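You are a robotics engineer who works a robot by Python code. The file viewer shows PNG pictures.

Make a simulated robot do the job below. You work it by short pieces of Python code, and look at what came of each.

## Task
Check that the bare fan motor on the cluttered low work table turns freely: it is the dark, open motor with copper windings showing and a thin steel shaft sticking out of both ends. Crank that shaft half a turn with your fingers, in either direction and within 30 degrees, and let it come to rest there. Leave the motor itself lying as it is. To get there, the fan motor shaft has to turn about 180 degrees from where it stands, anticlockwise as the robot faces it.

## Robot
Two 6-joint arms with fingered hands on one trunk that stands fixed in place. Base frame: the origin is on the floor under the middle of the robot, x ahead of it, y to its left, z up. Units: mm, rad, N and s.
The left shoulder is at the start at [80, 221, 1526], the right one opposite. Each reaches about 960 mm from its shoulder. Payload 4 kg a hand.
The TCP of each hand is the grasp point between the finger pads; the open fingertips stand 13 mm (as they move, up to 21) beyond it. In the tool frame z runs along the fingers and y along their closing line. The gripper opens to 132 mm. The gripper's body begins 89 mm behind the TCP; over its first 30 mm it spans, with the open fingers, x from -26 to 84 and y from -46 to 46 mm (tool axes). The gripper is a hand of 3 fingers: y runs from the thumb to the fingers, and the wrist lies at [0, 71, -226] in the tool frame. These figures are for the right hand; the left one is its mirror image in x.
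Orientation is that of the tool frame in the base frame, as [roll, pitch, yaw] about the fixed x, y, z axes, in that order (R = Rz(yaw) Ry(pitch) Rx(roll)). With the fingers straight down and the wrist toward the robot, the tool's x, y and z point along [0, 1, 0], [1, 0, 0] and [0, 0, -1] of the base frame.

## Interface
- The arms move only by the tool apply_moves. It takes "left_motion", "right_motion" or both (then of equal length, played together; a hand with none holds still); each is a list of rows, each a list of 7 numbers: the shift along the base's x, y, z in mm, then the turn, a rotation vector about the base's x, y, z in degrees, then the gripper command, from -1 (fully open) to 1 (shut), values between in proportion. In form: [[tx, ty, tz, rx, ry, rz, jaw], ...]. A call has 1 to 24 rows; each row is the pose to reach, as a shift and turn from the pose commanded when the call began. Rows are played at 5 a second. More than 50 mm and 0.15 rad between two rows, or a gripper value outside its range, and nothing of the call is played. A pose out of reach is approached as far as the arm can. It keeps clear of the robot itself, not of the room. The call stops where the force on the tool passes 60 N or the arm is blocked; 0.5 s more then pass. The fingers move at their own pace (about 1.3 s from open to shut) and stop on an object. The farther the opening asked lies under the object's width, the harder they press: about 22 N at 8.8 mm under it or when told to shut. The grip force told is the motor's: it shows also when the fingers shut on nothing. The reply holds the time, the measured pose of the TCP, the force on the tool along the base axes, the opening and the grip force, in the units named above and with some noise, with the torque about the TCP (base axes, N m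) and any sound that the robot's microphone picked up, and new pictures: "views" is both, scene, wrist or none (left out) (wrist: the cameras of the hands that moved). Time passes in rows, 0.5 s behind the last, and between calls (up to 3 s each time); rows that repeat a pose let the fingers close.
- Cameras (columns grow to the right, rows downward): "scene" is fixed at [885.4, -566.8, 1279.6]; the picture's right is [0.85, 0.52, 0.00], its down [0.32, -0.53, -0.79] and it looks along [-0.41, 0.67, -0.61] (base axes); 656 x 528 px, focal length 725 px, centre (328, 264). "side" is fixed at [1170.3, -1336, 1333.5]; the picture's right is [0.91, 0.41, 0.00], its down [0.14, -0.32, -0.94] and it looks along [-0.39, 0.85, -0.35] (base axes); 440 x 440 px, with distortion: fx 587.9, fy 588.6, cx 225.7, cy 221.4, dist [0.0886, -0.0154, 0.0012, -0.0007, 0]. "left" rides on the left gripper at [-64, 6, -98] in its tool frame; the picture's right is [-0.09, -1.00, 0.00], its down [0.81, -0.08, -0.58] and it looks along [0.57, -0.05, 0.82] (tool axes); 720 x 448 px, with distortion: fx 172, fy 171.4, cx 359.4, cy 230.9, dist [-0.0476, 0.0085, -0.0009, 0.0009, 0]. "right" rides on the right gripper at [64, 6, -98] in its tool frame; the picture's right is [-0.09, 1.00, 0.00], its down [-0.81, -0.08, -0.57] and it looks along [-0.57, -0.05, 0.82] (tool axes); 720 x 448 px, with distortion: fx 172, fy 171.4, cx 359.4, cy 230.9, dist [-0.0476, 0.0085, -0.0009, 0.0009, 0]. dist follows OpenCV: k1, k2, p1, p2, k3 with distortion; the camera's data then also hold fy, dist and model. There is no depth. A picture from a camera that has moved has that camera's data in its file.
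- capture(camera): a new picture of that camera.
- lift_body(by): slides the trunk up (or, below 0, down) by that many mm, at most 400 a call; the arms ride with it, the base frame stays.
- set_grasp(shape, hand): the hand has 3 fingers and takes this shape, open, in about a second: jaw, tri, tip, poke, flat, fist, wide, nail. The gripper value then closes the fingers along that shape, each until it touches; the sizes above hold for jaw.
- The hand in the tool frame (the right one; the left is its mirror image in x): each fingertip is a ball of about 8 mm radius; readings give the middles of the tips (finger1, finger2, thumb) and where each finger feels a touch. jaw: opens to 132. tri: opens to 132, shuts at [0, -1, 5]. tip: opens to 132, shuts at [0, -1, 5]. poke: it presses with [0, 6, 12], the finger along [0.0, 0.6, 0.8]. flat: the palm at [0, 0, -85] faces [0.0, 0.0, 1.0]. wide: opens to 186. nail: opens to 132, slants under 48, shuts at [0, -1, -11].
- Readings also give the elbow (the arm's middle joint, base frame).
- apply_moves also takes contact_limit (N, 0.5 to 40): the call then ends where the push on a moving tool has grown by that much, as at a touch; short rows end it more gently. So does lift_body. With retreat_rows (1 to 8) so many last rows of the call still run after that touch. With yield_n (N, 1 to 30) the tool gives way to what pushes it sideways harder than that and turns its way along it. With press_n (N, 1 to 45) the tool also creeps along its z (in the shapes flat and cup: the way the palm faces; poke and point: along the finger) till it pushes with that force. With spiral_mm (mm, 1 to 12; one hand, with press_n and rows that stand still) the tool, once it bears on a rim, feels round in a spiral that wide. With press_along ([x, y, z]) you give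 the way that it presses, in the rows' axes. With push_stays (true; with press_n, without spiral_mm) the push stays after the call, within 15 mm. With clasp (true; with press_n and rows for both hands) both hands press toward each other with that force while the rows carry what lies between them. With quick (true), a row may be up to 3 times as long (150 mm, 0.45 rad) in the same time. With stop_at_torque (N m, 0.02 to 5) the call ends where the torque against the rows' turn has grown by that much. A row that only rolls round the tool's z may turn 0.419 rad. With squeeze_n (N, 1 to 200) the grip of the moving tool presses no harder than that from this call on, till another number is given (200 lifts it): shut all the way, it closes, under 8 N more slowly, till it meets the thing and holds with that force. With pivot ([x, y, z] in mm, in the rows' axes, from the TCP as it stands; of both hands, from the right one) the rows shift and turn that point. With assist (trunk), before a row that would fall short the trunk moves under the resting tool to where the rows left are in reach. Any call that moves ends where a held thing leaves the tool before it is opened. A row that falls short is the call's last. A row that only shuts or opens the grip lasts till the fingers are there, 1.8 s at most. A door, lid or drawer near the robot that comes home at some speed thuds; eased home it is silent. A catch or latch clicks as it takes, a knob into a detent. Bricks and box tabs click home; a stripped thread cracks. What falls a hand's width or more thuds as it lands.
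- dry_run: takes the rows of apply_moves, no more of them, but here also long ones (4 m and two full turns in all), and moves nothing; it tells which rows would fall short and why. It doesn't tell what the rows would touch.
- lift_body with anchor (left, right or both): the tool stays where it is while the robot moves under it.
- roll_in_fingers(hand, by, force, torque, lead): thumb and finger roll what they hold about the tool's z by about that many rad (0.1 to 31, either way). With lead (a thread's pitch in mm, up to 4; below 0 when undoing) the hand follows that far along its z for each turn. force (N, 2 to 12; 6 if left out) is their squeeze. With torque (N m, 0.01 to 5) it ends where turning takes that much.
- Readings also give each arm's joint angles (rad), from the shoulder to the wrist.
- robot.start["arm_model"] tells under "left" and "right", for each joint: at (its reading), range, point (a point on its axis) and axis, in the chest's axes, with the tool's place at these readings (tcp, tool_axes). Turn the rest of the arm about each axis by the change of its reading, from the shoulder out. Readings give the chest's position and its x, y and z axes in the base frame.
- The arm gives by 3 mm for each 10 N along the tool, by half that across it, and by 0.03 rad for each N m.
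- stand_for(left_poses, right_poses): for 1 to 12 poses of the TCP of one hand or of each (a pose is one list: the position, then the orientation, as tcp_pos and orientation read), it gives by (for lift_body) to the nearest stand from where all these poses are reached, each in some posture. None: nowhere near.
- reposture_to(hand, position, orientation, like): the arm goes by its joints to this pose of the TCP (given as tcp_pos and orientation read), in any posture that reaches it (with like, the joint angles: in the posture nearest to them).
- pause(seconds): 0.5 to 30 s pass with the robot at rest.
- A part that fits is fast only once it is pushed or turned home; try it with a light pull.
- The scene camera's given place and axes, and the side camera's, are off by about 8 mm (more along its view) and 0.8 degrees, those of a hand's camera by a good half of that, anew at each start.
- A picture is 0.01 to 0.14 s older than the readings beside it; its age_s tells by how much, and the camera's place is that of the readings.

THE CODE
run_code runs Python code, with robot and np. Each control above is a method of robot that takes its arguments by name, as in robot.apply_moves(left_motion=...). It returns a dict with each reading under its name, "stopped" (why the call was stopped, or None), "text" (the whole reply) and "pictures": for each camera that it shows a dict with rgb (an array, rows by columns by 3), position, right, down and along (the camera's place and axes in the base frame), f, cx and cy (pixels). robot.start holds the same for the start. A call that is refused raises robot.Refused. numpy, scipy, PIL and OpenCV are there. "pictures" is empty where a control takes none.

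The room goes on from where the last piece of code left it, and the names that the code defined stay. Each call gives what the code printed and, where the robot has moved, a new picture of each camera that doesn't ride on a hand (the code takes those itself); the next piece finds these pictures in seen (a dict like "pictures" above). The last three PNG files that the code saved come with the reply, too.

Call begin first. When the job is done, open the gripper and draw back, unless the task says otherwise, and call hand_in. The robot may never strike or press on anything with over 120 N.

Request:
begin()

```text
The code runs in /workdir/runs/start0.
t: 0.0
left_tcp_pos: [383.0, 162.3, 801.2]
left_orientation: [-3.14, -0.001, 1.571]
left_contact_force: [0.1, 0.1, 0.5]
left_ft_torque: [0.02, 0.04, 0.0]
left_grip_width: 132.1
left_grasp_force: 0.1
left_shape: jaw
left_fingertips: [[-11.3, 73.6, 5.2], [12.0, 74.5, 5.3], [-0.9, -75.3, 4.2]]
left_joint angles: [-0.155, 0.047, 0.0, 1.26, 0.108, -1.997, 0.164]
left_elbow: [133.8, 212.4, 1154.0]
right_tcp_pos: [420.2, -253.1, 801.9]
right_orientation: [3.142, 0.0, 1.569]
right_contact_force: [0.5, 0.2, 0.1]
right_ft_torque: [0.01, 0.01, 0.0]
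right_grip_width: 132.0
right_grasp_force: 0.1
right_shape: jaw
right_fingertips: [[12.0, 73.5, 4.7], [-12.1, 73.5, 5.1], [-0.2, -74.5, 4.0]]
right_joint angles: [0.079, 0.15, 0.0, 1.134, -0.056, -1.979, -0.082]
right_elbow: [172.1, -229.2, 1162.9]
trunk travel left (down, up): [-779.0, 61.0]
chest position: [2.7, -0.3, 1525.6]
chest axes: [[1.0, -0.0002, -0.002], [0.0002, 1.0, 0.0002], [0.002, -0.0002, 1.0]]
at 0 s; pictures: scene, side
```

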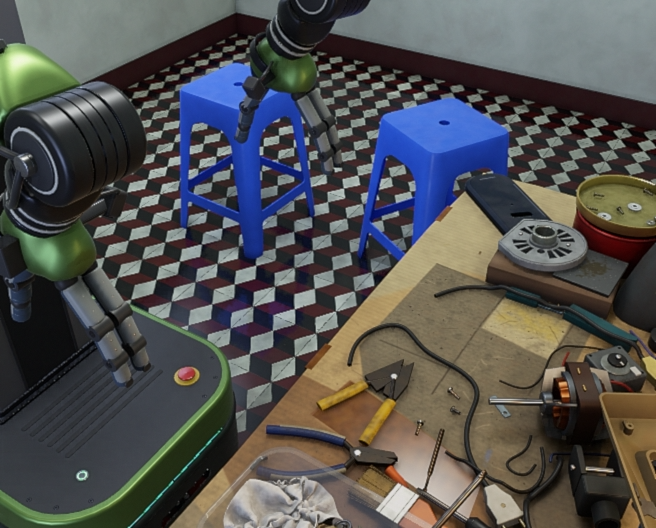

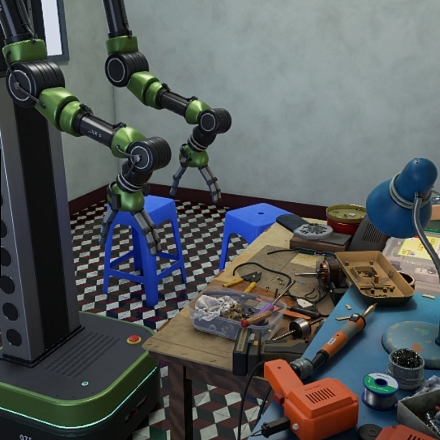

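```python
import numpy as np, cv2, json
from PIL import Image
print(robot.start.keys())
print(robot.start['arm_model'])
P={}
for c in ['scene','side','left','right']:
    r=robot.capture(camera=c)
    P[c]=r['pictures'][c]
    print(c,{k:v for k,v in P[c].items() if k!='rgb'})
def save(im,name,scale=1,box=None):
    if isinstance(im,dict): im=im['rgb']
    im=np.asarray(im).astype(np.uint8)
    if box: im=im[box[1]:box[3],box[0]:box[2]]
    if scale!=1: im=cv2.resize(im,None,fx=scale,fy=scale,interpolation=cv2.INTER_CUBIC)
    Image.fromarray(im).save(name)
save(P['scene'],'a.png',5,(456,320,656,500))
save(P['side'],'b.png',5,(240,200,440,360))
save(np.vstack([P['left']['rgb'],P['right']['rgb']]),'c.png',1.5)
```

```text
dict_keys(['stopped', 'text', 't', 'left_tcp_pos', 'left_orientation', 'left_contact_force', 'left_ft_torque', 'left_grip_width', 'left_grasp_force', 'left_shape', 'left_fingertips', 'left_joint angles', 'left_elbow', 'right_tcp_pos', 'right_orientation', 'right_contact_force', 'right_ft_torque', 'right_grip_width', 'right_grasp_force', 'right_shape', 'right_fingertips', 'right_joint angles', 'right_elbow', 'trunk travel left (down, up)', 'chest position', 'chest axes', 'pictures', 'arm_model'])
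{'left': {'at': [-0.15481, 0.04712, 0.0, 1.26013, 0.10873, -1.99648, 0.16406], 'range': [[-1.8675, 1.8675], [-1.15192, 2.16421], [0.0, 0.0], [0.03491, 2.56563], [-2.86234, 2.86234], [-2.00713, 2.00713], [-3.00197, 3.00197]], 'point': [[76.8, 221.2, 103.9], [77.0, 221.1, 0.2], [82.5, 220.3, -112.1], [132.7, 212.5, -372.4], [227.4, 197.7, -437.4], [449.4, 163.1, -497.5], [404.6, 163.1, -551.3]], 'axis': [[-0.002, 0.0002, 1.0], [-0.1542, -0.988, -0.0001], [0.0, 0.0, 0.0], [-0.1542, -0.988, -0.0001], [-0.9545, 0.1489, 0.2585], [-0.1255, -0.9865, 0.1048], [0.6406, 0.0001, 0.7679]], 'slides': [False, False, False, False, False, False, False], 'tcp': [379.3, 163.0, -723.3], 'tool_axes': [[0.0001, 1.0, -0.0002], [1.0, -0.0001, 0.0029], [0.0029, -0.0002, -1.0]]}, 'right': {'at': [0.07906, 0.14975, 0.0, 1.13394, -0.05515, -1.97903, -0.08255], 'range': [[-1.8675, 1.8675], [-1.15192, 2.16421], [0.0, 0.0], [0.03491, 2.56563], [-2.86234, 2.86234], [-2.00713, 2.00713], [-3.00197, 3.00197]], 'point': [[76.8, -220.5, 103.9], [77.0, -220.5, 0.3], [94.0, -221.9, -110.9], [170.9, -228.0, -364.6], [265.0, -235.4, -431.8], [487.5, -253.1, -497.2], [442.6, -253.1, -550.9]], 'axis': [[0.002, -0.0002, -1.0], [-0.079, -0.9969, 0.0], [0.0, 0.0, 0.0], [-0.079, -0.9969, 0.0], [0.9567, -0.0758, -0.2812], [-0.0634, -0.9966, 0.0529], [-0.6406, 0.0, -0.7679]], 'slides': [False, False, False, False, False, False, False], 'tcp': [417.4, -253.1, -723.0], 'tool_axes': [[0.0002, 1.0, -0.0002], [1.0, -0.0002, 0.0029], [0.0029, -0.0002, -1.0]]}}
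scene {'position': array([ 885.4, -566.8, 1279.6]), 'right': array([0.8548, 0.5189, 0.    ]), 'down': array([ 0.3191, -0.5256, -0.7886]), 'along': array([-0.4092,  0.6741, -0.6149]), 'f': 725.3, 'cx': 328.0, 'cy': 264.0, 'age_s': 0.087}
side {'position': array([ 1170.3, -1336. ,  1333.5]), 'right': array([0.9112, 0.4119, 0.    ]), 'down': array([ 0.1431, -0.3166, -0.9377]), 'along': array([-0.3863,  0.8544, -0.3475]), 'f': 587.9, 'cx': 225.7, 'cy': 221.4, 'fy': 588.6, 'dist': array([ 0.0886, -0.0154,  0.0012, -0.0007,  0.    ]), 'model': 'radial', 'age_s': 0.042}
left {'position': array([387.3,  97.4, 900.4]), 'right': array([-9.957e-01, -9.190e-02, -1.000e-04]), 'down': array([-0.0752,  0.8144,  0.5755]), 'along': array([-0.0528,  0.573 , -0.8178]), 'f': 172.0, 'cx': 359.4, 'cy': 230.9, 'fy': 171.4, 'dist': array([-0.0476,  0.0085, -0.0009,  0.0009,  0.    ]), 'model': 'radial', 'age_s': 0.034}
right {'position': array([ 427.3, -188.2,  897.9]), 'right': array([ 0.9957, -0.093 , -0.0011]), 'down': array([-0.0754, -0.8141,  0.5758]), 'along': array([-0.0544, -0.5732, -0.8175]), 'f': 172.0, 'cx': 359.4, 'cy': 230.9, 'fy': 171.4, 'dist': array([-0.0476,  0.0085, -0.0009,  0.0009,  0.    ]), 'model': 'radial', 'age_s': 0.023}
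at 0 s; pictures: a.png, b.png, c.png
```

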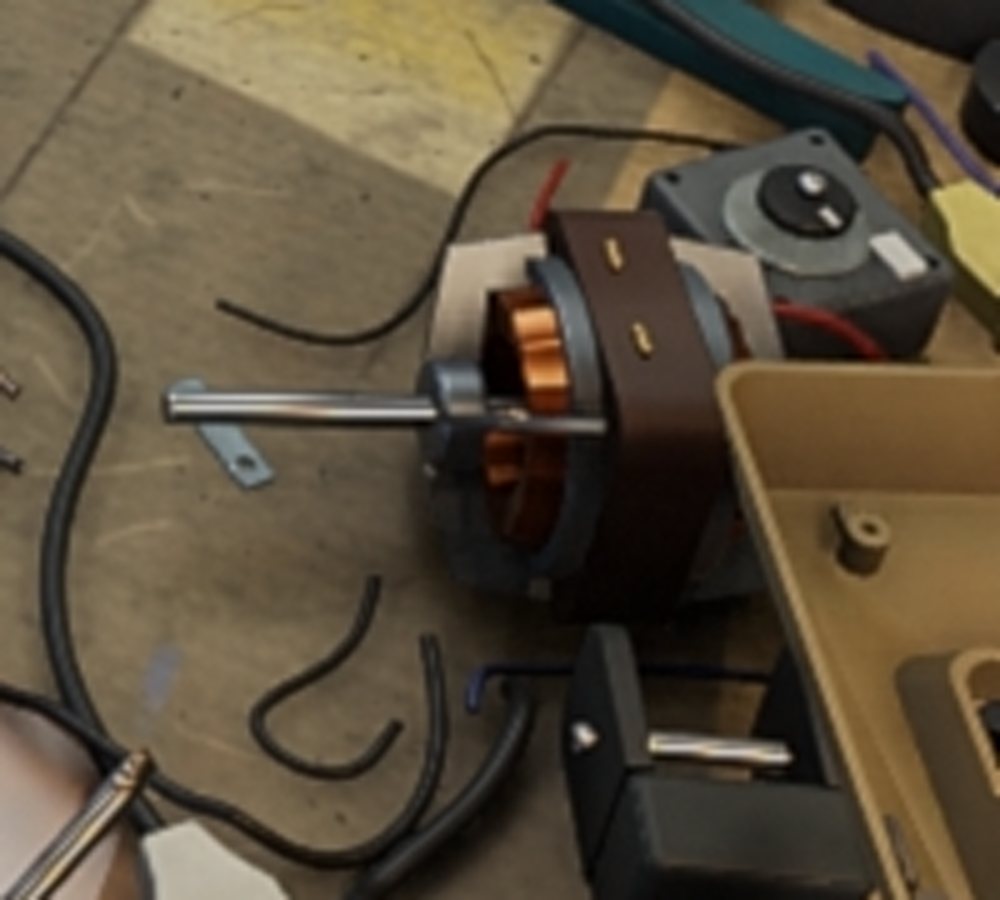

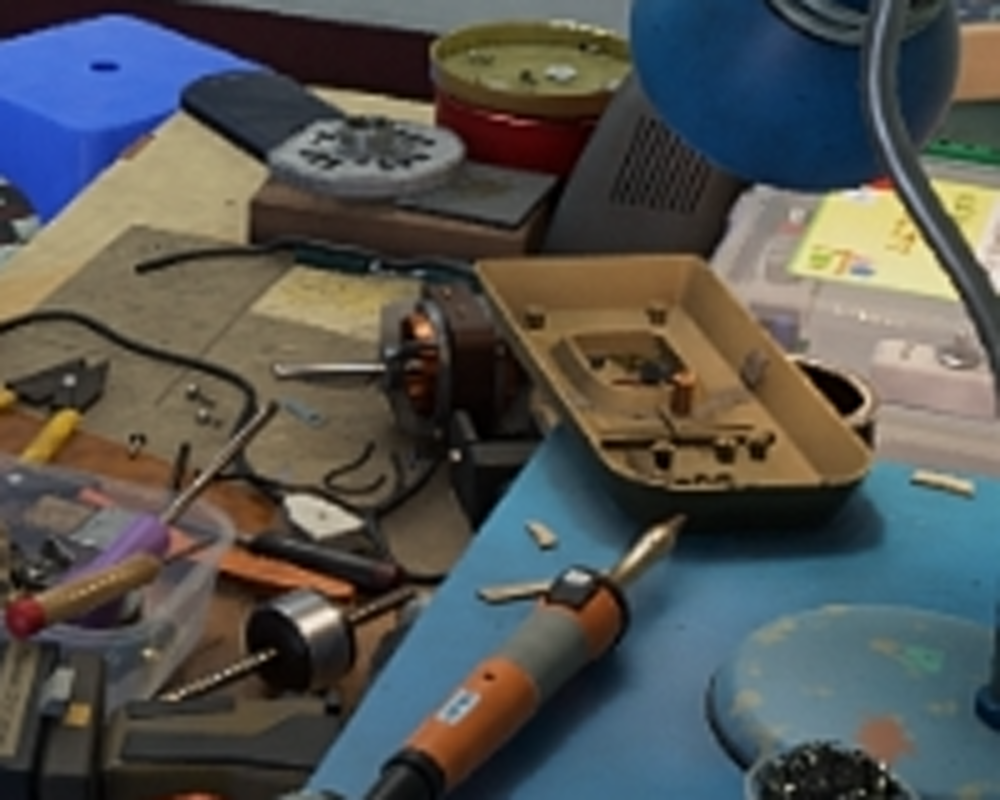

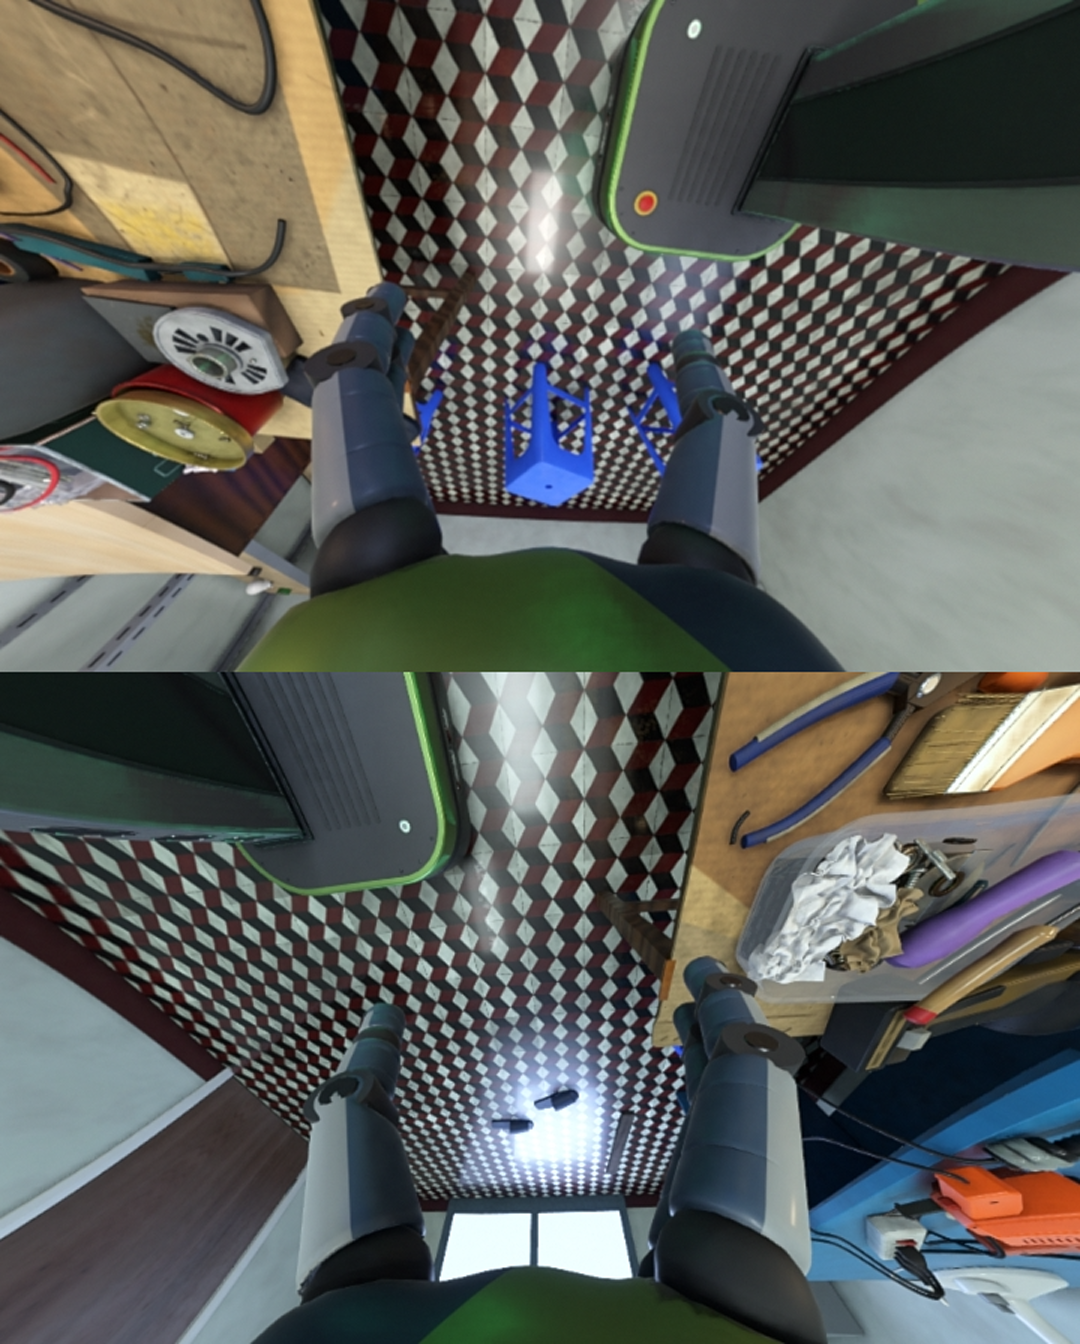

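```python
from scipy.spatial.transform import Rotation as Rot
def K(p): return np.array([[p['f'],0,p['cx']],[0,p.get('fy',p['f']),p['cy']],[0,0,1.]])
def D(p): return np.array(p.get('dist',[0,0,0,0,0]),float)
def ray(p,uv):
    n=cv2.undistortPointsIter(np.array([[uv]],float),K(p),D(p),None,None,(cv2.TERM_CRITERIA_COUNT|cv2.TERM_CRITERIA_EPS,100,1e-9))[0,0]
    d=n[0]*np.array(p['right'])+n[1]*np.array(p['down'])+np.array(p['along'])
    return np.array(p['position'],float),d/np.linalg.norm(d)
def proj(p,X):
    X=np.atleast_2d(np.array(X,float))
    R=np.array([p['right'],p['down'],p['along']])
    Y=(X-p['position'])@R.T
    return cv2.projectPoints(Y,np.zeros(3),np.zeros(3),K(p),D(p))[0][:,0]
def tri(obs):
    A=np.zeros((3,3));b=np.zeros(3);rs=[]
    for p,uv in obs:
        o,d=ray(p,uv);M=np.eye(3)-np.outer(d,d);A+=M;b+=M@o;rs.append((o,M))
    X=np.linalg.solve(A,b)
    return X.round(1),[round(float(np.linalg.norm(M@(X-o))),1) for o,M in rs]
def onz(p,uv,z):
    o,d=ray(p,uv);return (o+d*(z-o[2])/d[2]).round(1)
S,Sd=P['scene'],P['side']
print('tip',tri([(S,(489.6,400.8)),(Sd,(295,274.2))]))
print('base',tri([(S,(543,402)),(Sd,(317,273.8))]))
print('blue tab',tri([(S,(505,412.5)),(Sd,(302.5,283.2))]))
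print('cable end',tri([(S,(436,295)),(Sd,(267.5,253.5))]))
print('box corner',tri([(S,(601,394)),(Sd,(335.5,252.5))]))
print('screwdr tip',tri([(S,(484,471)),(Sd,(295,281))]))
save(P['scene'],'a.png',2)
save(P['side'],'b.png',3)
```

```text
tip (array([767. , -28.8, 687.2]), [5.1, 5.1])
base (array([815.7,   2.8, 683.8]), [4.9, 4.9])
blue tab (array([781.2,  -6.4, 654.6]), [5.2, 5.2])
cable end (array([632. , 136. , 655.6]), [4.9, 4.9])
box corner (array([869.2, -40. , 768.8]), [4.9, 4.9])
screwdr tip (array([ 802.7, -146.8,  728. ]), [6.0, 6.0])
at 0 s; pictures: a.png, b.png
```

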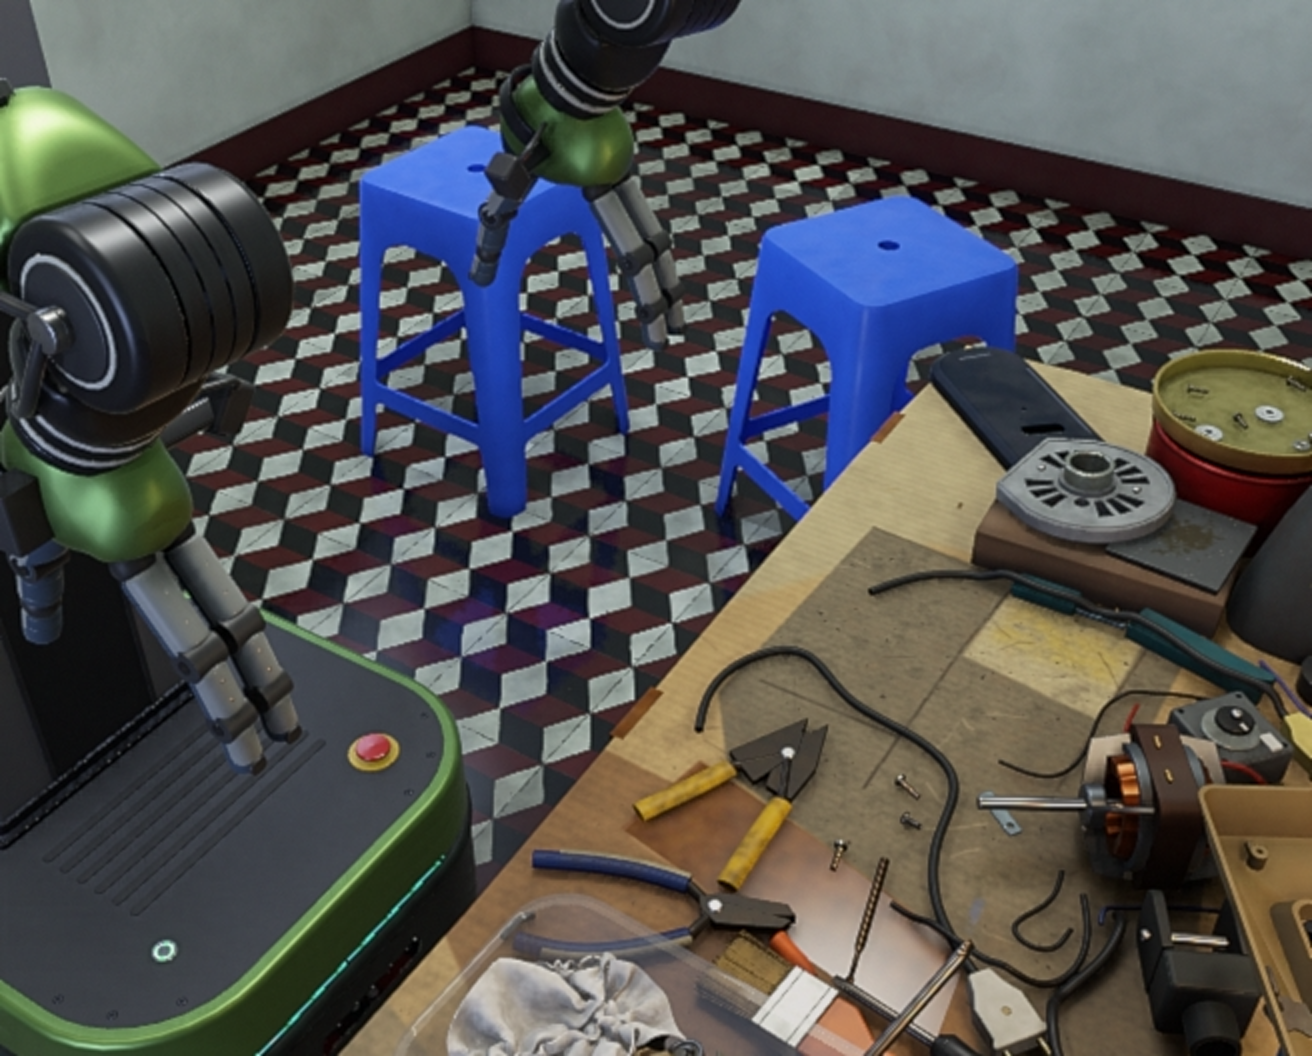

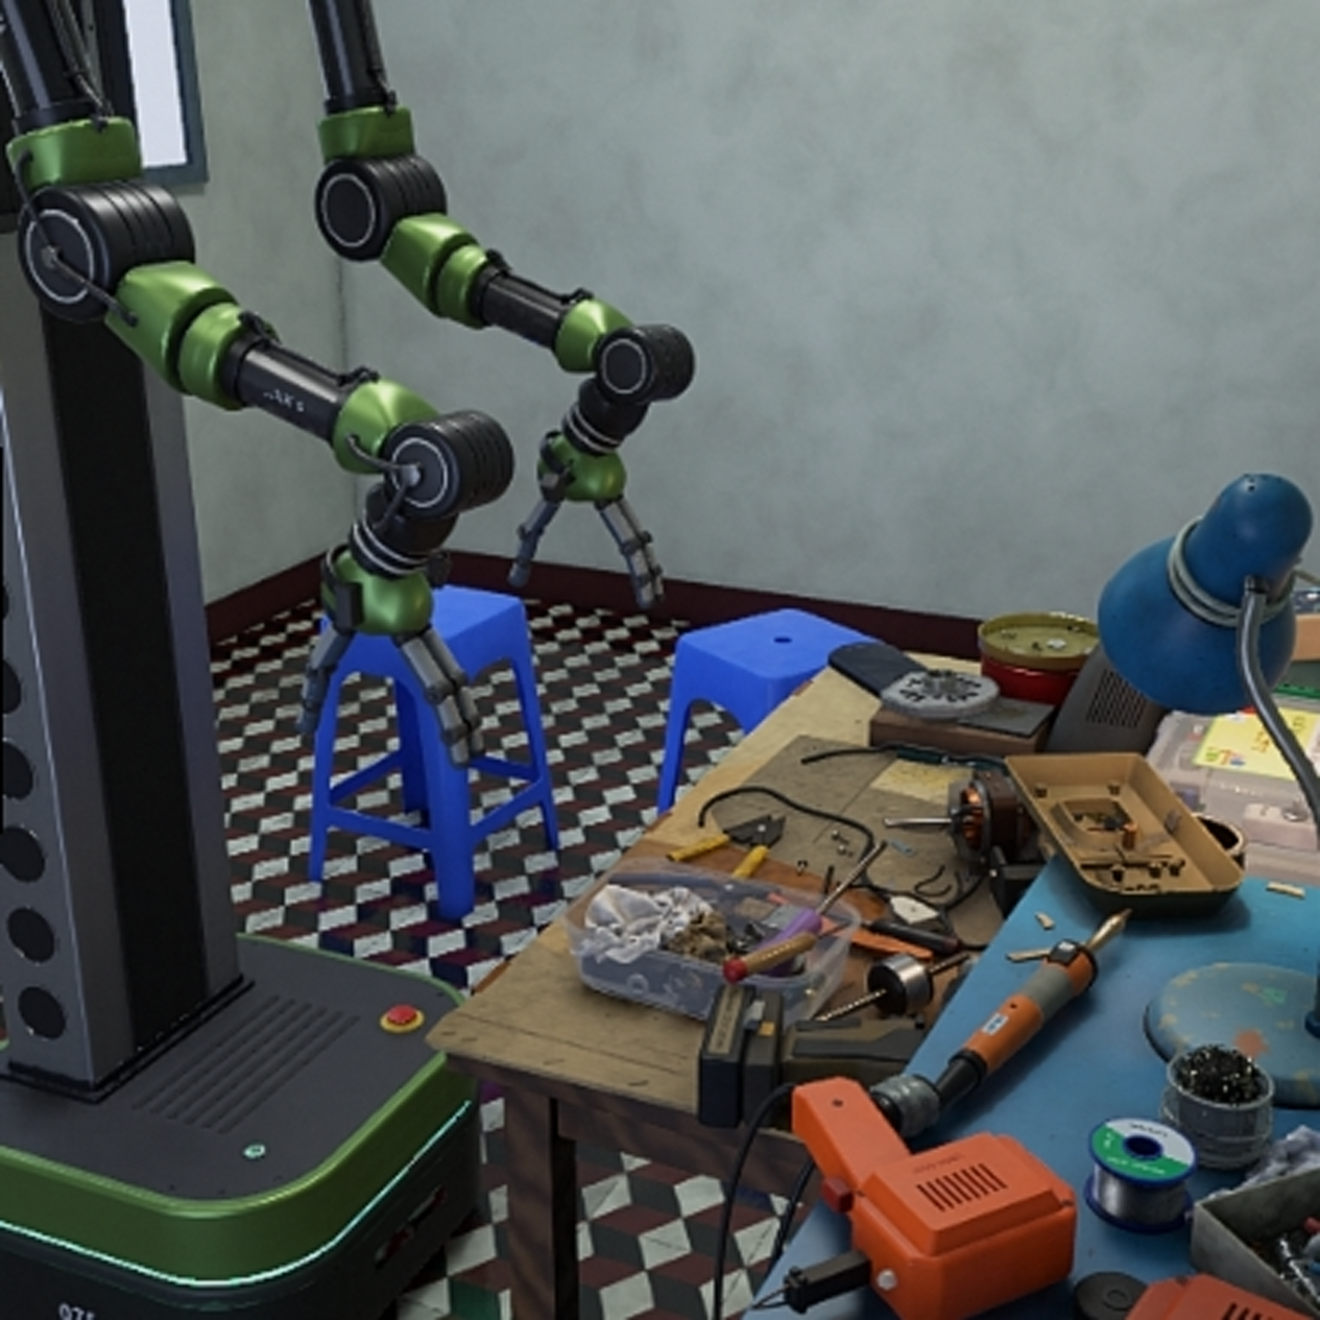

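```python
def ortho(p,z,x0=450,x1=1000,y0=-400,y1=300,s=1.6):
    W=int((y1-y0)*s);H=int((x1-x0)*s)
    yy=y1-np.arange(W)/s; xx=x1-np.arange(H)/s
    X,Y=np.meshgrid(xx,yy,indexing='ij')
    pts=np.stack([X.ravel(),Y.ravel(),np.full(X.size,z)],1)
    R=np.array([p['right'],p['down'],p['along']]);C=(pts-p['position'])@R.T
    a=C[:,0]/C[:,2];b=C[:,1]/C[:,2];r2=a*a+b*b;k=D(p)
    f=1+k[0]*r2+k[1]*r2*r2
    u=(a*f+2*k[2]*a*b+k[3]*(r2+2*a*a))*p['f']+p['cx'];v=(b*f+k[2]*(r2+2*b*b)+2*k[3]*a*b)*p.get('fy',p['f'])+p['cy']
    u[C[:,2]<=0]=-10
    im=cv2.remap(np.ascontiguousarray(p['rgb']),u.reshape(H,W).astype('f4'),v.reshape(H,W).astype('f4'),cv2.INTER_CUBIC)
    for x in range(int(np.ceil(x0/50)*50),x1,50):
        for y in range(int(np.ceil(y0/50)*50),y1,50):
            c=(int((y1-y)*s),int((x1-x)*s));cv2.circle(im,c,2,(0,255,0),-1)
            if x%100==0 and y%100==0: cv2.putText(im,f'{x},{y}',c,0,0.4,(0,255,255),1)
    return im
save(ortho(S,650),'a.png')
AM=robot.start['arm_model']
def fk(h,q,chest):
    m=AM[h];T=np.eye(4);pts=[]
    for i in range(7):
        p=np.array(m['point'][i]);a=np.array(m['axis'][i])
        pts.append((T@np.r_[p,1])[:3]+chest)
        if np.linalg.norm(a)<.5: continue
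        R=Rot.from_rotvec(a/np.linalg.norm(a)*(q[i]-m['at'][i])).as_matrix()
        M=np.eye(4);M[:3,:3]=R;M[:3,3]=p-R@p;T=T@M
    return (T@np.r_[m['tcp'],1])[:3]+chest,T[:3,:3]@np.array(m['tool_axes']).T,np.array(pts)
from scipy.optimize import least_squares
def ik(h,p,R,chest,q0):
    idx=[0,1,3,4,5,6];rg=np.array(AM[h]['range'])[idx]
    def full(x):
        q=np.zeros(7);q[idx]=x;return q
    def res(x):
        a,b,_=fk(h,full(x),chest);return np.r_[a-p,200*Rot.from_matrix(b@R.T).as_rotvec()]
    s=least_squares(res,np.clip(np.array(q0)[idx],rg[:,0]+1e-3,rg[:,1]-1e-3),bounds=(rg[:,0],rg[:,1]))
    return full(s.x),np.linalg.norm(s.fun)
print(fk('right',robot.start['right_joint angles'],np.array(robot.start['chest position'])))
```

```text
(array([ 420.29588833, -253.64653279,  802.70298283]), array([[ 3.22122288e-04,  9.99999134e-01,  3.17464454e-03],
       [ 9.99999019e-01, -3.18283011e-04, -1.39232798e-03],
       [-1.39188647e-03,  3.17505060e-03, -9.99998217e-01]]), array([[  79.5       , -220.8       , 1629.5       ],
       [  79.69999876, -220.80000043, 1525.9       ],
       [  96.72779411, -222.20118821, 1414.7042678 ],
       [ 173.69138161, -228.30161112, 1161.02356093],
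       [ 267.8125871 , -235.69761726, 1093.85282497],
       [ 490.33386488, -253.38587562, 1028.52207835],
       [ 445.44861664, -253.44446173,  974.8097794 ]]))
at 0 s; pictures: a.png
```

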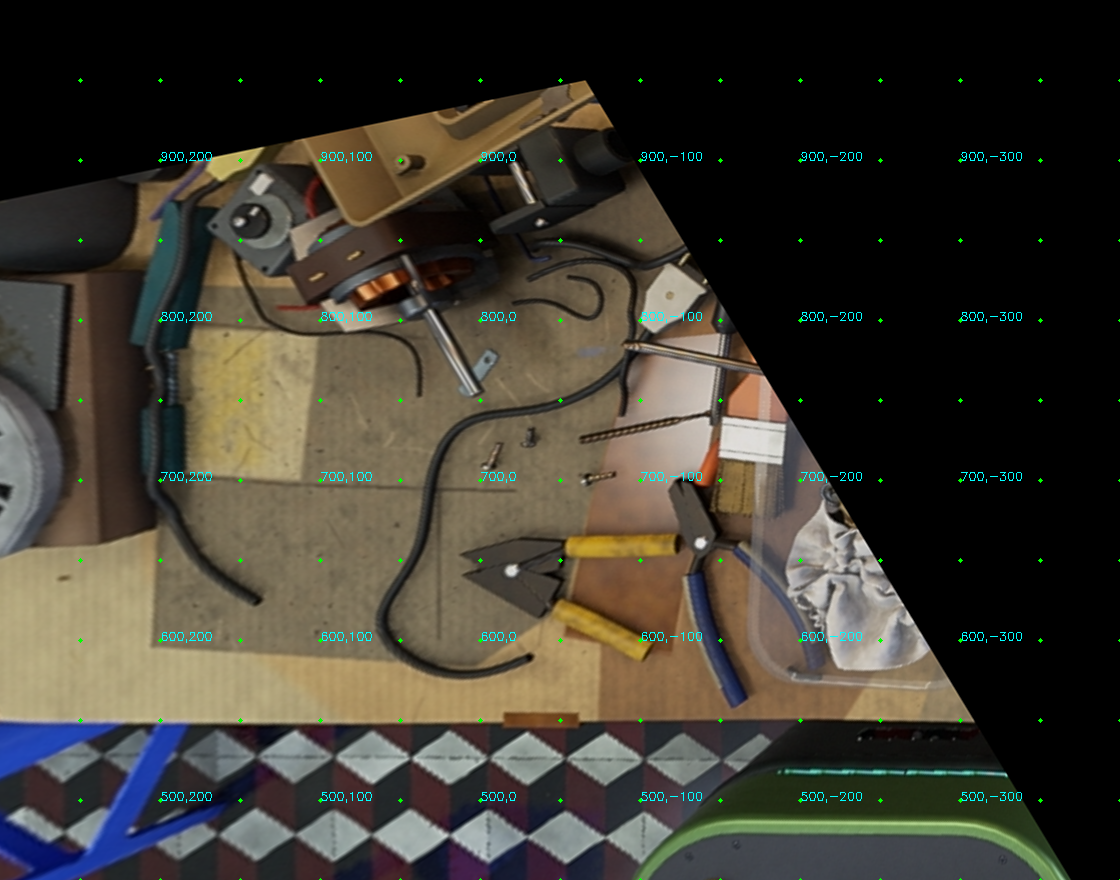

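```python
tip=np.array([767.,-28.8,687]);d=np.array([48.7,31.6,0]);d/=np.linalg.norm(d)
up=np.array([0,0,1.])
def Rtool(h,alpha,beta,d=None):
    # alpha: tilt of tool z below the shaft's direction; beta: anticlockwise (seen from the robot) about the shaft; camera on top
    d=globals()['d'] if d is None else d
    a=np.radians(alpha);u=up-d*(up@d);u/=np.linalg.norm(u)
    z=d*np.cos(a)-u*np.sin(a);c=d*np.sin(a)+u*np.cos(a)
    x=c if h=='right' else -c
    R=np.array([x,np.cross(z,x),z]).T
    return Rot.from_rotvec(-d*np.radians(beta)).as_matrix()@R
G=tip+18*d
for h in ['right']:
  for ch in [1300,1150]:
    for al in [25,45,65]:
        q=np.array(robot.start[h+'_joint angles']);out=[]
        for be in [90,60,30,0,-30,-60]:
            best=None
            for q0 in [q,[0,.5,0,1,0,-1,0],[0,.5,0,1,1,-1,-1],[0,.5,0,1,-1,-1,1]]:
                qq,e=ik(h,G,Rtool(h,al,be),np.array([2.7,0,ch]),q0)
                if best is None or e<best[1]-.5: best=(qq,e)
            q,e=best
            pts=fk(h,q,np.array([2.7,0,ch]))[2]
            print(h,ch,al,be,round(e,1),q.round(2),'elbow',pts[3].round(),'wrist',pts[5].round())
```

```text
right 1300 25 90 19.5 [-0.34  0.66  0.    0.21 -1.17 -0.14  1.3 ] elbow [ 326. -135. 1028.] wrist [551. -57. 780.]
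right 1300 25 60 4.3 [-0.25  0.7   0.    0.21 -2.18  0.32  2.64] elbow [ 343. -153. 1039.] wrist [583. -91. 800.]
right 1300 25 30 13.1 [-0.16  0.73  0.    0.21 -1.91  0.72  2.71] elbow [ 356. -177. 1047.] wrist [ 608. -137.  816.]
right 1300 25 0 39.1 [-0.09  0.73  0.    0.21 -1.69  1.    2.92] elbow [ 359. -196. 1048.] wrist [ 613. -173.  818.]
right 1300 25 -30 70.2 [-0.05  0.71  0.    0.21  1.72 -1.18  0.02] elbow [ 354. -206. 1042.] wrist [ 604. -193.  806.]
right 1300 25 -60 98.7 [-0.04  0.67  0.    0.21  2.05 -1.26  0.29] elbow [ 343. -210. 1031.] wrist [ 584. -200.  786.]
right 1300 45 90 36.9 [-0.45  0.69  0.    0.21 -1.13 -0.44  1.54] elbow [ 323. -105. 1037.] wrist [545.   1. 796.]
right 1300 45 60 4.1 [-0.37  0.76  0.    0.21 -0.08 -0.38  0.8 ] elbow [ 346. -117. 1055.] wrist [590. -22. 831.]
right 1300 45 30 1.6 [-0.23  0.81  0.    0.21  0.77 -0.7   0.23] elbow [ 371. -153. 1071.] wrist [637. -90. 861.]
right 1300 45 0 31.9 [-0.12  0.82  0.    0.21  1.14 -1.02  0.2 ] elbow [ 378. -186. 1073.] wrist [ 650. -154.  865.]
right 1300 45 -30 73.4 [-0.05  0.79  0.    0.21  1.45 -1.21  0.33] elbow [ 373. -207. 1064.] wrist [ 641. -195.  848.]
right 1300 45 -60 114.8 [-0.01  0.74  0.    0.21  1.79 -1.32  0.52] elbow [ 361. -219. 1049.] wrist [ 617. -217.  820.]
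right 1300 65 90 66.4 [-0.51  0.74  0.    0.21 -0.98 -0.66  1.65] elbow [ 325.  -84. 1049.] wrist [549.  42. 820.]
right 1300 65 60 29.1 [-0.44  0.82  0.    0.21 -0.29 -0.64  1.25] elbow [ 353.  -94. 1073.] wrist [602.  22. 866.]
right 1300 65 30 20.5 [-0.3   0.89  0.    0.21  0.41 -0.83  0.79] elbow [ 381. -129. 1093.] wrist [656. -45. 904.]
right 1300 65 0 47.4 [-0.16  0.89  0.    0.21  0.88 -1.08  0.59] elbow [ 392. -171. 1095.] wrist [ 677. -126.  908.]
right 1300 65 -30 92.2 [-0.06  0.86  0.    0.21  1.22 -1.28  0.59] elbow [ 388. -202. 1085.] wrist [ 670. -184.  889.]
right 1300 65 -60 140.9 [ 0.    0.8   0.    0.21  1.56 -1.4   0.7 ] elbow [ 376. -221. 1067.] wrist [ 646. -221.  855.]
right 1150 25 90 0.0 [-0.34  0.36  0.    1.16 -0.25 -0.67  0.33] elbow [ 239. -164.  813.] wrist [559. -50. 758.]
right 1150 25 60 0.0 [-0.25  0.39  0.    1.23  0.34 -0.91  0.22] elbow [ 252. -176.  818.] wrist [585. -91. 796.]
right 1150 25 30 0.0 [-0.15  0.46  0.    1.14  0.81 -1.11  0.25] elbow [ 278. -192.  831.] wrist [ 618. -142.  805.]
right 1150 25 0 0.0 [-0.05  0.57  0.    0.9   1.26 -1.25  0.29] elbow [ 313. -208.  855.] wrist [ 649. -190.  782.]
right 1150 25 -30 0.8 [ 0.    0.85  0.    0.21  1.7  -1.42  0.15] elbow [ 388. -221.  933.] wrist [ 669. -221.  735.]
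right 1150 25 -60 28.0 [ 0.    0.8   0.    0.21  2.05 -1.46  0.42] elbow [ 375. -221.  916.] wrist [ 644. -221.  702.]
right 1150 45 90 0.0 [-0.48  0.48  0.    0.97 -0.71 -0.85  1.  ] elbow [ 264. -126.  835.] wrist [561.  28. 758.]
right 1150 45 60 0.0 [-0.37  0.48  0.    1.18 -0.04 -1.07  0.75] elbow [ 272. -145.  835.] wrist [592. -20. 828.]
right 1150 45 30 0.0 [-0.23  0.55  0.    1.15  0.5  -1.27  0.71] elbow [ 303. -169.  851.] wrist [638. -90. 861.]
right 1150 45 0 0.0 [-0.09  0.69  0.    0.88  0.99 -1.39  0.69] elbow [ 346. -196.  885.] wrist [ 687. -165.  847.]
right 1150 45 -30 12.5 [-0.    0.96  0.    0.21  1.43 -1.46  0.5 ] elbow [ 408. -220.  966.] wrist [ 709. -220.  797.]
right 1150 45 -60 51.3 [ 0.03  0.88  0.    0.21  1.8  -1.52  0.69] elbow [ 393. -230.  941.] wrist [ 678. -238.  749.]
right 1150 65 90 0.0 [-0.56  0.84  0.    0.31 -0.99 -0.97  1.63] elbow [339. -58. 930.] wrist [591. 101. 758.]
right 1150 65 60 0.0 [-0.46  0.68  0.    0.91 -0.26 -1.23  1.15] elbow [ 318. -104.  882.] wrist [625.  48. 850.]
right 1150 65 30 0.0 [-0.3   0.75  0.    0.92  0.3  -1.41  1.03] elbow [ 351. -138.  902.] wrist [680. -36. 899.]
right 1150 65 0 0.0 [-0.14  0.98  0.    0.46  0.81 -1.46  0.87] elbow [ 409. -176.  974.] wrist [ 741. -130.  891.]
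right 1150 65 -30 39.7 [-0.03  1.04  0.    0.21  1.22 -1.52  0.78] elbow [ 422. -210.  992.] wrist [ 734. -201.  848.]
right 1150 65 -60 84.2 [ 0.03  0.95  0.    0.21  1.61 -1.6   0.89] elbow [ 406. -230.  963.] wrist [ 705. -239.  791.]
at 0 s; pictures: none, as the robot has not moved
```

```python
last=robot.start
def pose(h,r=None):
    r=last if r is None else r
    return np.array(r[h+'_tcp_pos'],float),Rot.from_euler('xyz',r[h+'_orientation']).as_matrix()
def rows_to(h,p,R,jaw,n=None,step=40,astep=7):
    p0,R0=pose(h);dp=np.array(p)-p0;rv=np.degrees(Rot.from_matrix(R@R0.T).as_rotvec())
    if n is None: n=int(max(1,np.ceil(np.linalg.norm(dp)/step),np.ceil(np.linalg.norm(rv)/astep)))
    return [[*map(float,dp*k/n),*map(float,rv*k/n),jaw] for k in range(1,n+1)]
def show(r,hs=('right',)):
    print('t',r['t'],'stopped',r['stopped'])
    for h in hs: print(h,r[h+'_tcp_pos'],r[h+'_orientation'],'F',r[h+'_contact_force'],'T',r[h+'_ft_torque'],'w',r[h+'_grip_width'],'g',r[h+'_grasp_force'],r[h+'_fingertips'],r[h+'_joint angles'])
def mv(**k):
    global last
    last=robot.apply_moves(**k);return last
RL=np.array([[0,1,0],[np.sin(np.radians(10)),0,np.cos(np.radians(10))],[np.cos(np.radians(10)),0,-np.sin(np.radians(10))]]).T
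pL=np.array([620,230,930+375]);pR=np.array([680,-100,880+375]);RR=Rtool('right',35,30)
for h,p,R in [('left',pL,RL),('right',pR,RR)]:
    print(np.linalg.det(R),ik(h,p,R,np.array([2.7,0,1525]),robot.start[h+'_joint angles']))
L=rows_to('left',pL,RL,-1,24);Rr=rows_to('right',pR,RR,-1,24)
print(L[-1],Rr[-1])
print(robot.dry_run(left_motion=L,right_motion=Rr)['text'])
```

```text
0.9999999999999999 (array([ 0.02698054,  0.15757908,  0.        ,  2.34692196,  0.01751085,
       -1.80865281, -0.01671745]), np.float64(6.271243239461307e-13))
1.0000000000000004 (array([-0.05161998,  0.37371579,  0.        ,  1.96936905,  0.67075133,
       -1.79559252,  0.80780973]), np.float64(4.565090083880738e-13))
[237.0, 67.69999999999999, 503.79999999999995, -0.03949119055676354, -80.09125072605104, -0.04975012640374608, -1] [259.8, 153.1, 453.1000000000001, 34.518186643667825, -50.82014403006324, -37.13490333948959, -1]
left hand would fall short: row 2, 3, 4, 5, 6, 7, 8, 9, 10, 11, 12, 13 (row 2: joint 5 at its end (1 is at the shoulder); short by 25.0 mm and 0.052 rad; another posture of the arm reaches the last pose; with assist the robot looks for a place from which the rows are in reach)
right hand would fall short: row 2, 3, 4, 5, 6, 7, 8, 9, 10, 11, 12, 13, 14, 15, 16, 17, 18, 19, 20, 21, 22, 23, 24 (row 2: joint 5 at its end (1 is at the shoulder); short by 24.0 mm and 0.052 rad; another posture of the arm reaches the last pose; with assist the robot looks for a place from which the rows are in reach)
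left fingertips at the last pose, as now bent (base frame): [[636.0, 219.0, 1378.0], [636.0, 243.0, 1378.0], [610.0, 231.0, 1231.0]]
right fingertips at the last pose, as now bent (base frame): [[722.0, -145.0, 1298.0], [716.0, -161.0, 1281.0], [648.0, -45.0, 1215.0]]
at 0 s; pictures: scene, side
```

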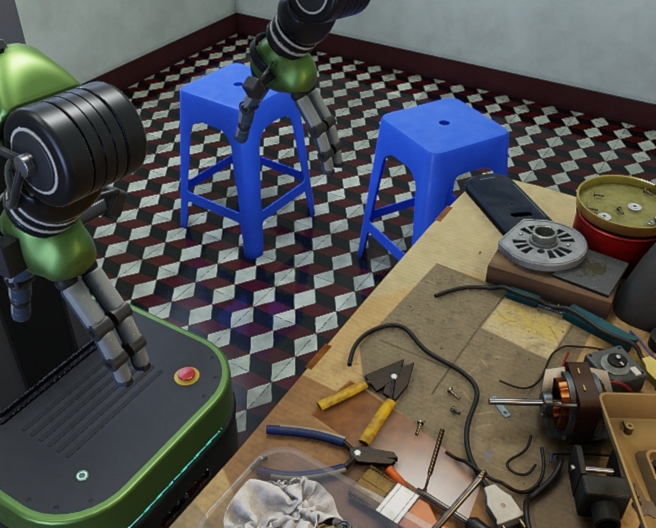

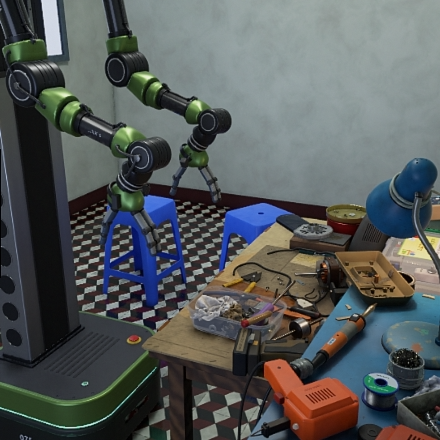

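```python
def jrows(h,p,R,jaw,n=24,like=None,verbose=True):
    ch=np.array(last['chest position']);q0=np.array(last[h+'_joint angles'])
    q1,e=ik(h,p,R,ch,q0 if like is None else like)
    p0,R0=pose(h);a0,B0,_=fk(h,q0,ch);rows=[]
    for k in range(1,n+1):
        a,B,pts=fk(h,q0+(q1-q0)*k/n,ch);w=1-k/n
        a=a+(p0-a0)*w
        rows.append([*map(float,a-p0),*map(float,np.degrees(Rot.from_matrix(B@R0.T).as_rotvec())),jaw])
    if verbose: print(h,'ik',q1.round(2),round(e,2),'min z',min(r[2] for r in rows)+p0[2])
    return rows
L=jrows('left',pL,RL,-1);Rr=jrows('right',pR,RR,-1)
print((np.array(Rr)[::3,:3]+pose('right')[0]).round())
t=robot.dry_run(left_motion=L,right_motion=Rr)['text'];print(t)
if 'fall short' not in t:
    show(mv(left_motion=L,right_motion=Rr),('left','right'))
```

```text
left ik [ 0.03  0.16  0.    2.35  0.02 -1.81 -0.02] 0.0 min z 813.9560714241943
right ik [-0.05  0.37  0.    1.97  0.67 -1.79  0.81] 0.0 min z 813.5237201651362
[[ 441. -249.  814.]
 [ 501. -235.  854.]
 [ 554. -219.  902.]
 [ 599. -201.  957.]
 [ 635. -181. 1017.]
 [ 661. -160. 1080.]
 [ 677. -138. 1146.]
 [ 682. -115. 1212.]]
every row is in reach
left fingertips at the last pose, as now bent (base frame): [[636.0, 219.0, 1378.0], [636.0, 243.0, 1378.0], [610.0, 231.0, 1231.0]]
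right fingertips at the last pose, as now bent (base frame): [[722.0, -145.0, 1298.0], [716.0, -161.0, 1281.0], [648.0, -45.0, 1215.0]]
t 6.2 stopped None
left [616.9, 232.5, 1306.3] [1.743, -0.001, 1.566] F [0.5, 0.1, -0.2] T [0.02, 0.03, 0.01] w 132.1 g 0.0 [[-11.3, 73.6, 5.2], [12.0, 74.5, 5.3], [-0.9, -75.3, 4.2]] [0.038, 0.148, 0.0, 2.367, 0.028, -1.813, -0.028]
right [679.6, -101.5, 1255.8] [2.357, -0.785, 1.19] F [-0.6, -0.1, 0.2] T [-0.01, 0.02, 0.01] w 132.0 g 0.0 [[12.0, 73.5, 4.7], [-12.1, 73.5, 5.1], [-0.2, -74.5, 4.0]] [-0.052, 0.372, 0.0, 1.986, 0.667, -1.806, 0.815]
at 6 s; pictures: scene, side
```

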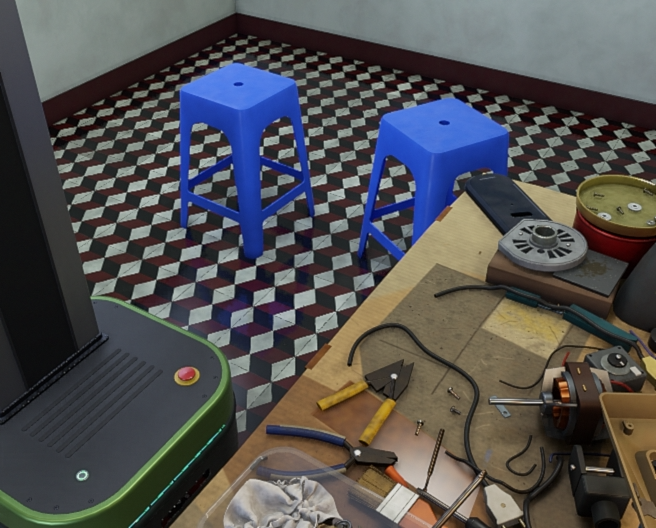

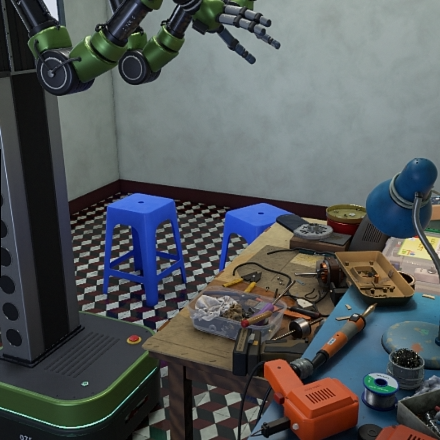

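```python
def avg(c,n=6):
    ps=[robot.capture(camera=c)['pictures'][c] for _ in range(n)]
    p=dict(ps[-1]);p['rgb']=np.mean([x['rgb'].astype(float) for x in ps],0).round().astype(np.uint8)
    for k in ['position','right','down','along']: p[k]=np.mean([x[k] for x in ps],0)
    return p
S0=avg('scene',8);Sd0=avg('side',8)
last=robot.lift_body(by=-375);show(last,('left','right'));print(last['chest position'])
V1=avg('right',3);VL1=avg('left',3)
save(V1,'a.png',2);save(VL1,'b.png',2)
save(S0,'c.png',10,(476,360,606,440))
```

```text
t 11.2 stopped None
left [616.4, 232.6, 931.9] [1.743, -0.001, 1.566] F [-0.5, -0.5, 0.0] T [0.01, 0.01, -0.01] w 132.1 g 0.1 [[-11.3, 73.6, 5.2], [12.0, 74.5, 5.3], [-0.9, -75.3, 4.2]] [0.038, 0.15, 0.0, 2.367, 0.026, -1.817, -0.026]
right [678.2, -102.0, 882.3] [2.357, -0.785, 1.19] F [-0.5, -0.5, 0.1] T [0.0, 0.02, -0.01] w 132.0 g 0.0 [[12.0, 73.5, 4.7], [-12.1, 73.5, 5.1], [-0.2, -74.5, 4.0]] [-0.051, 0.372, 0.0, 1.986, 0.668, -1.808, 0.815]
[2.9, 1.5, 1151.3]
at 11 s; pictures: scene, side, a.png, b.png, c.png
```

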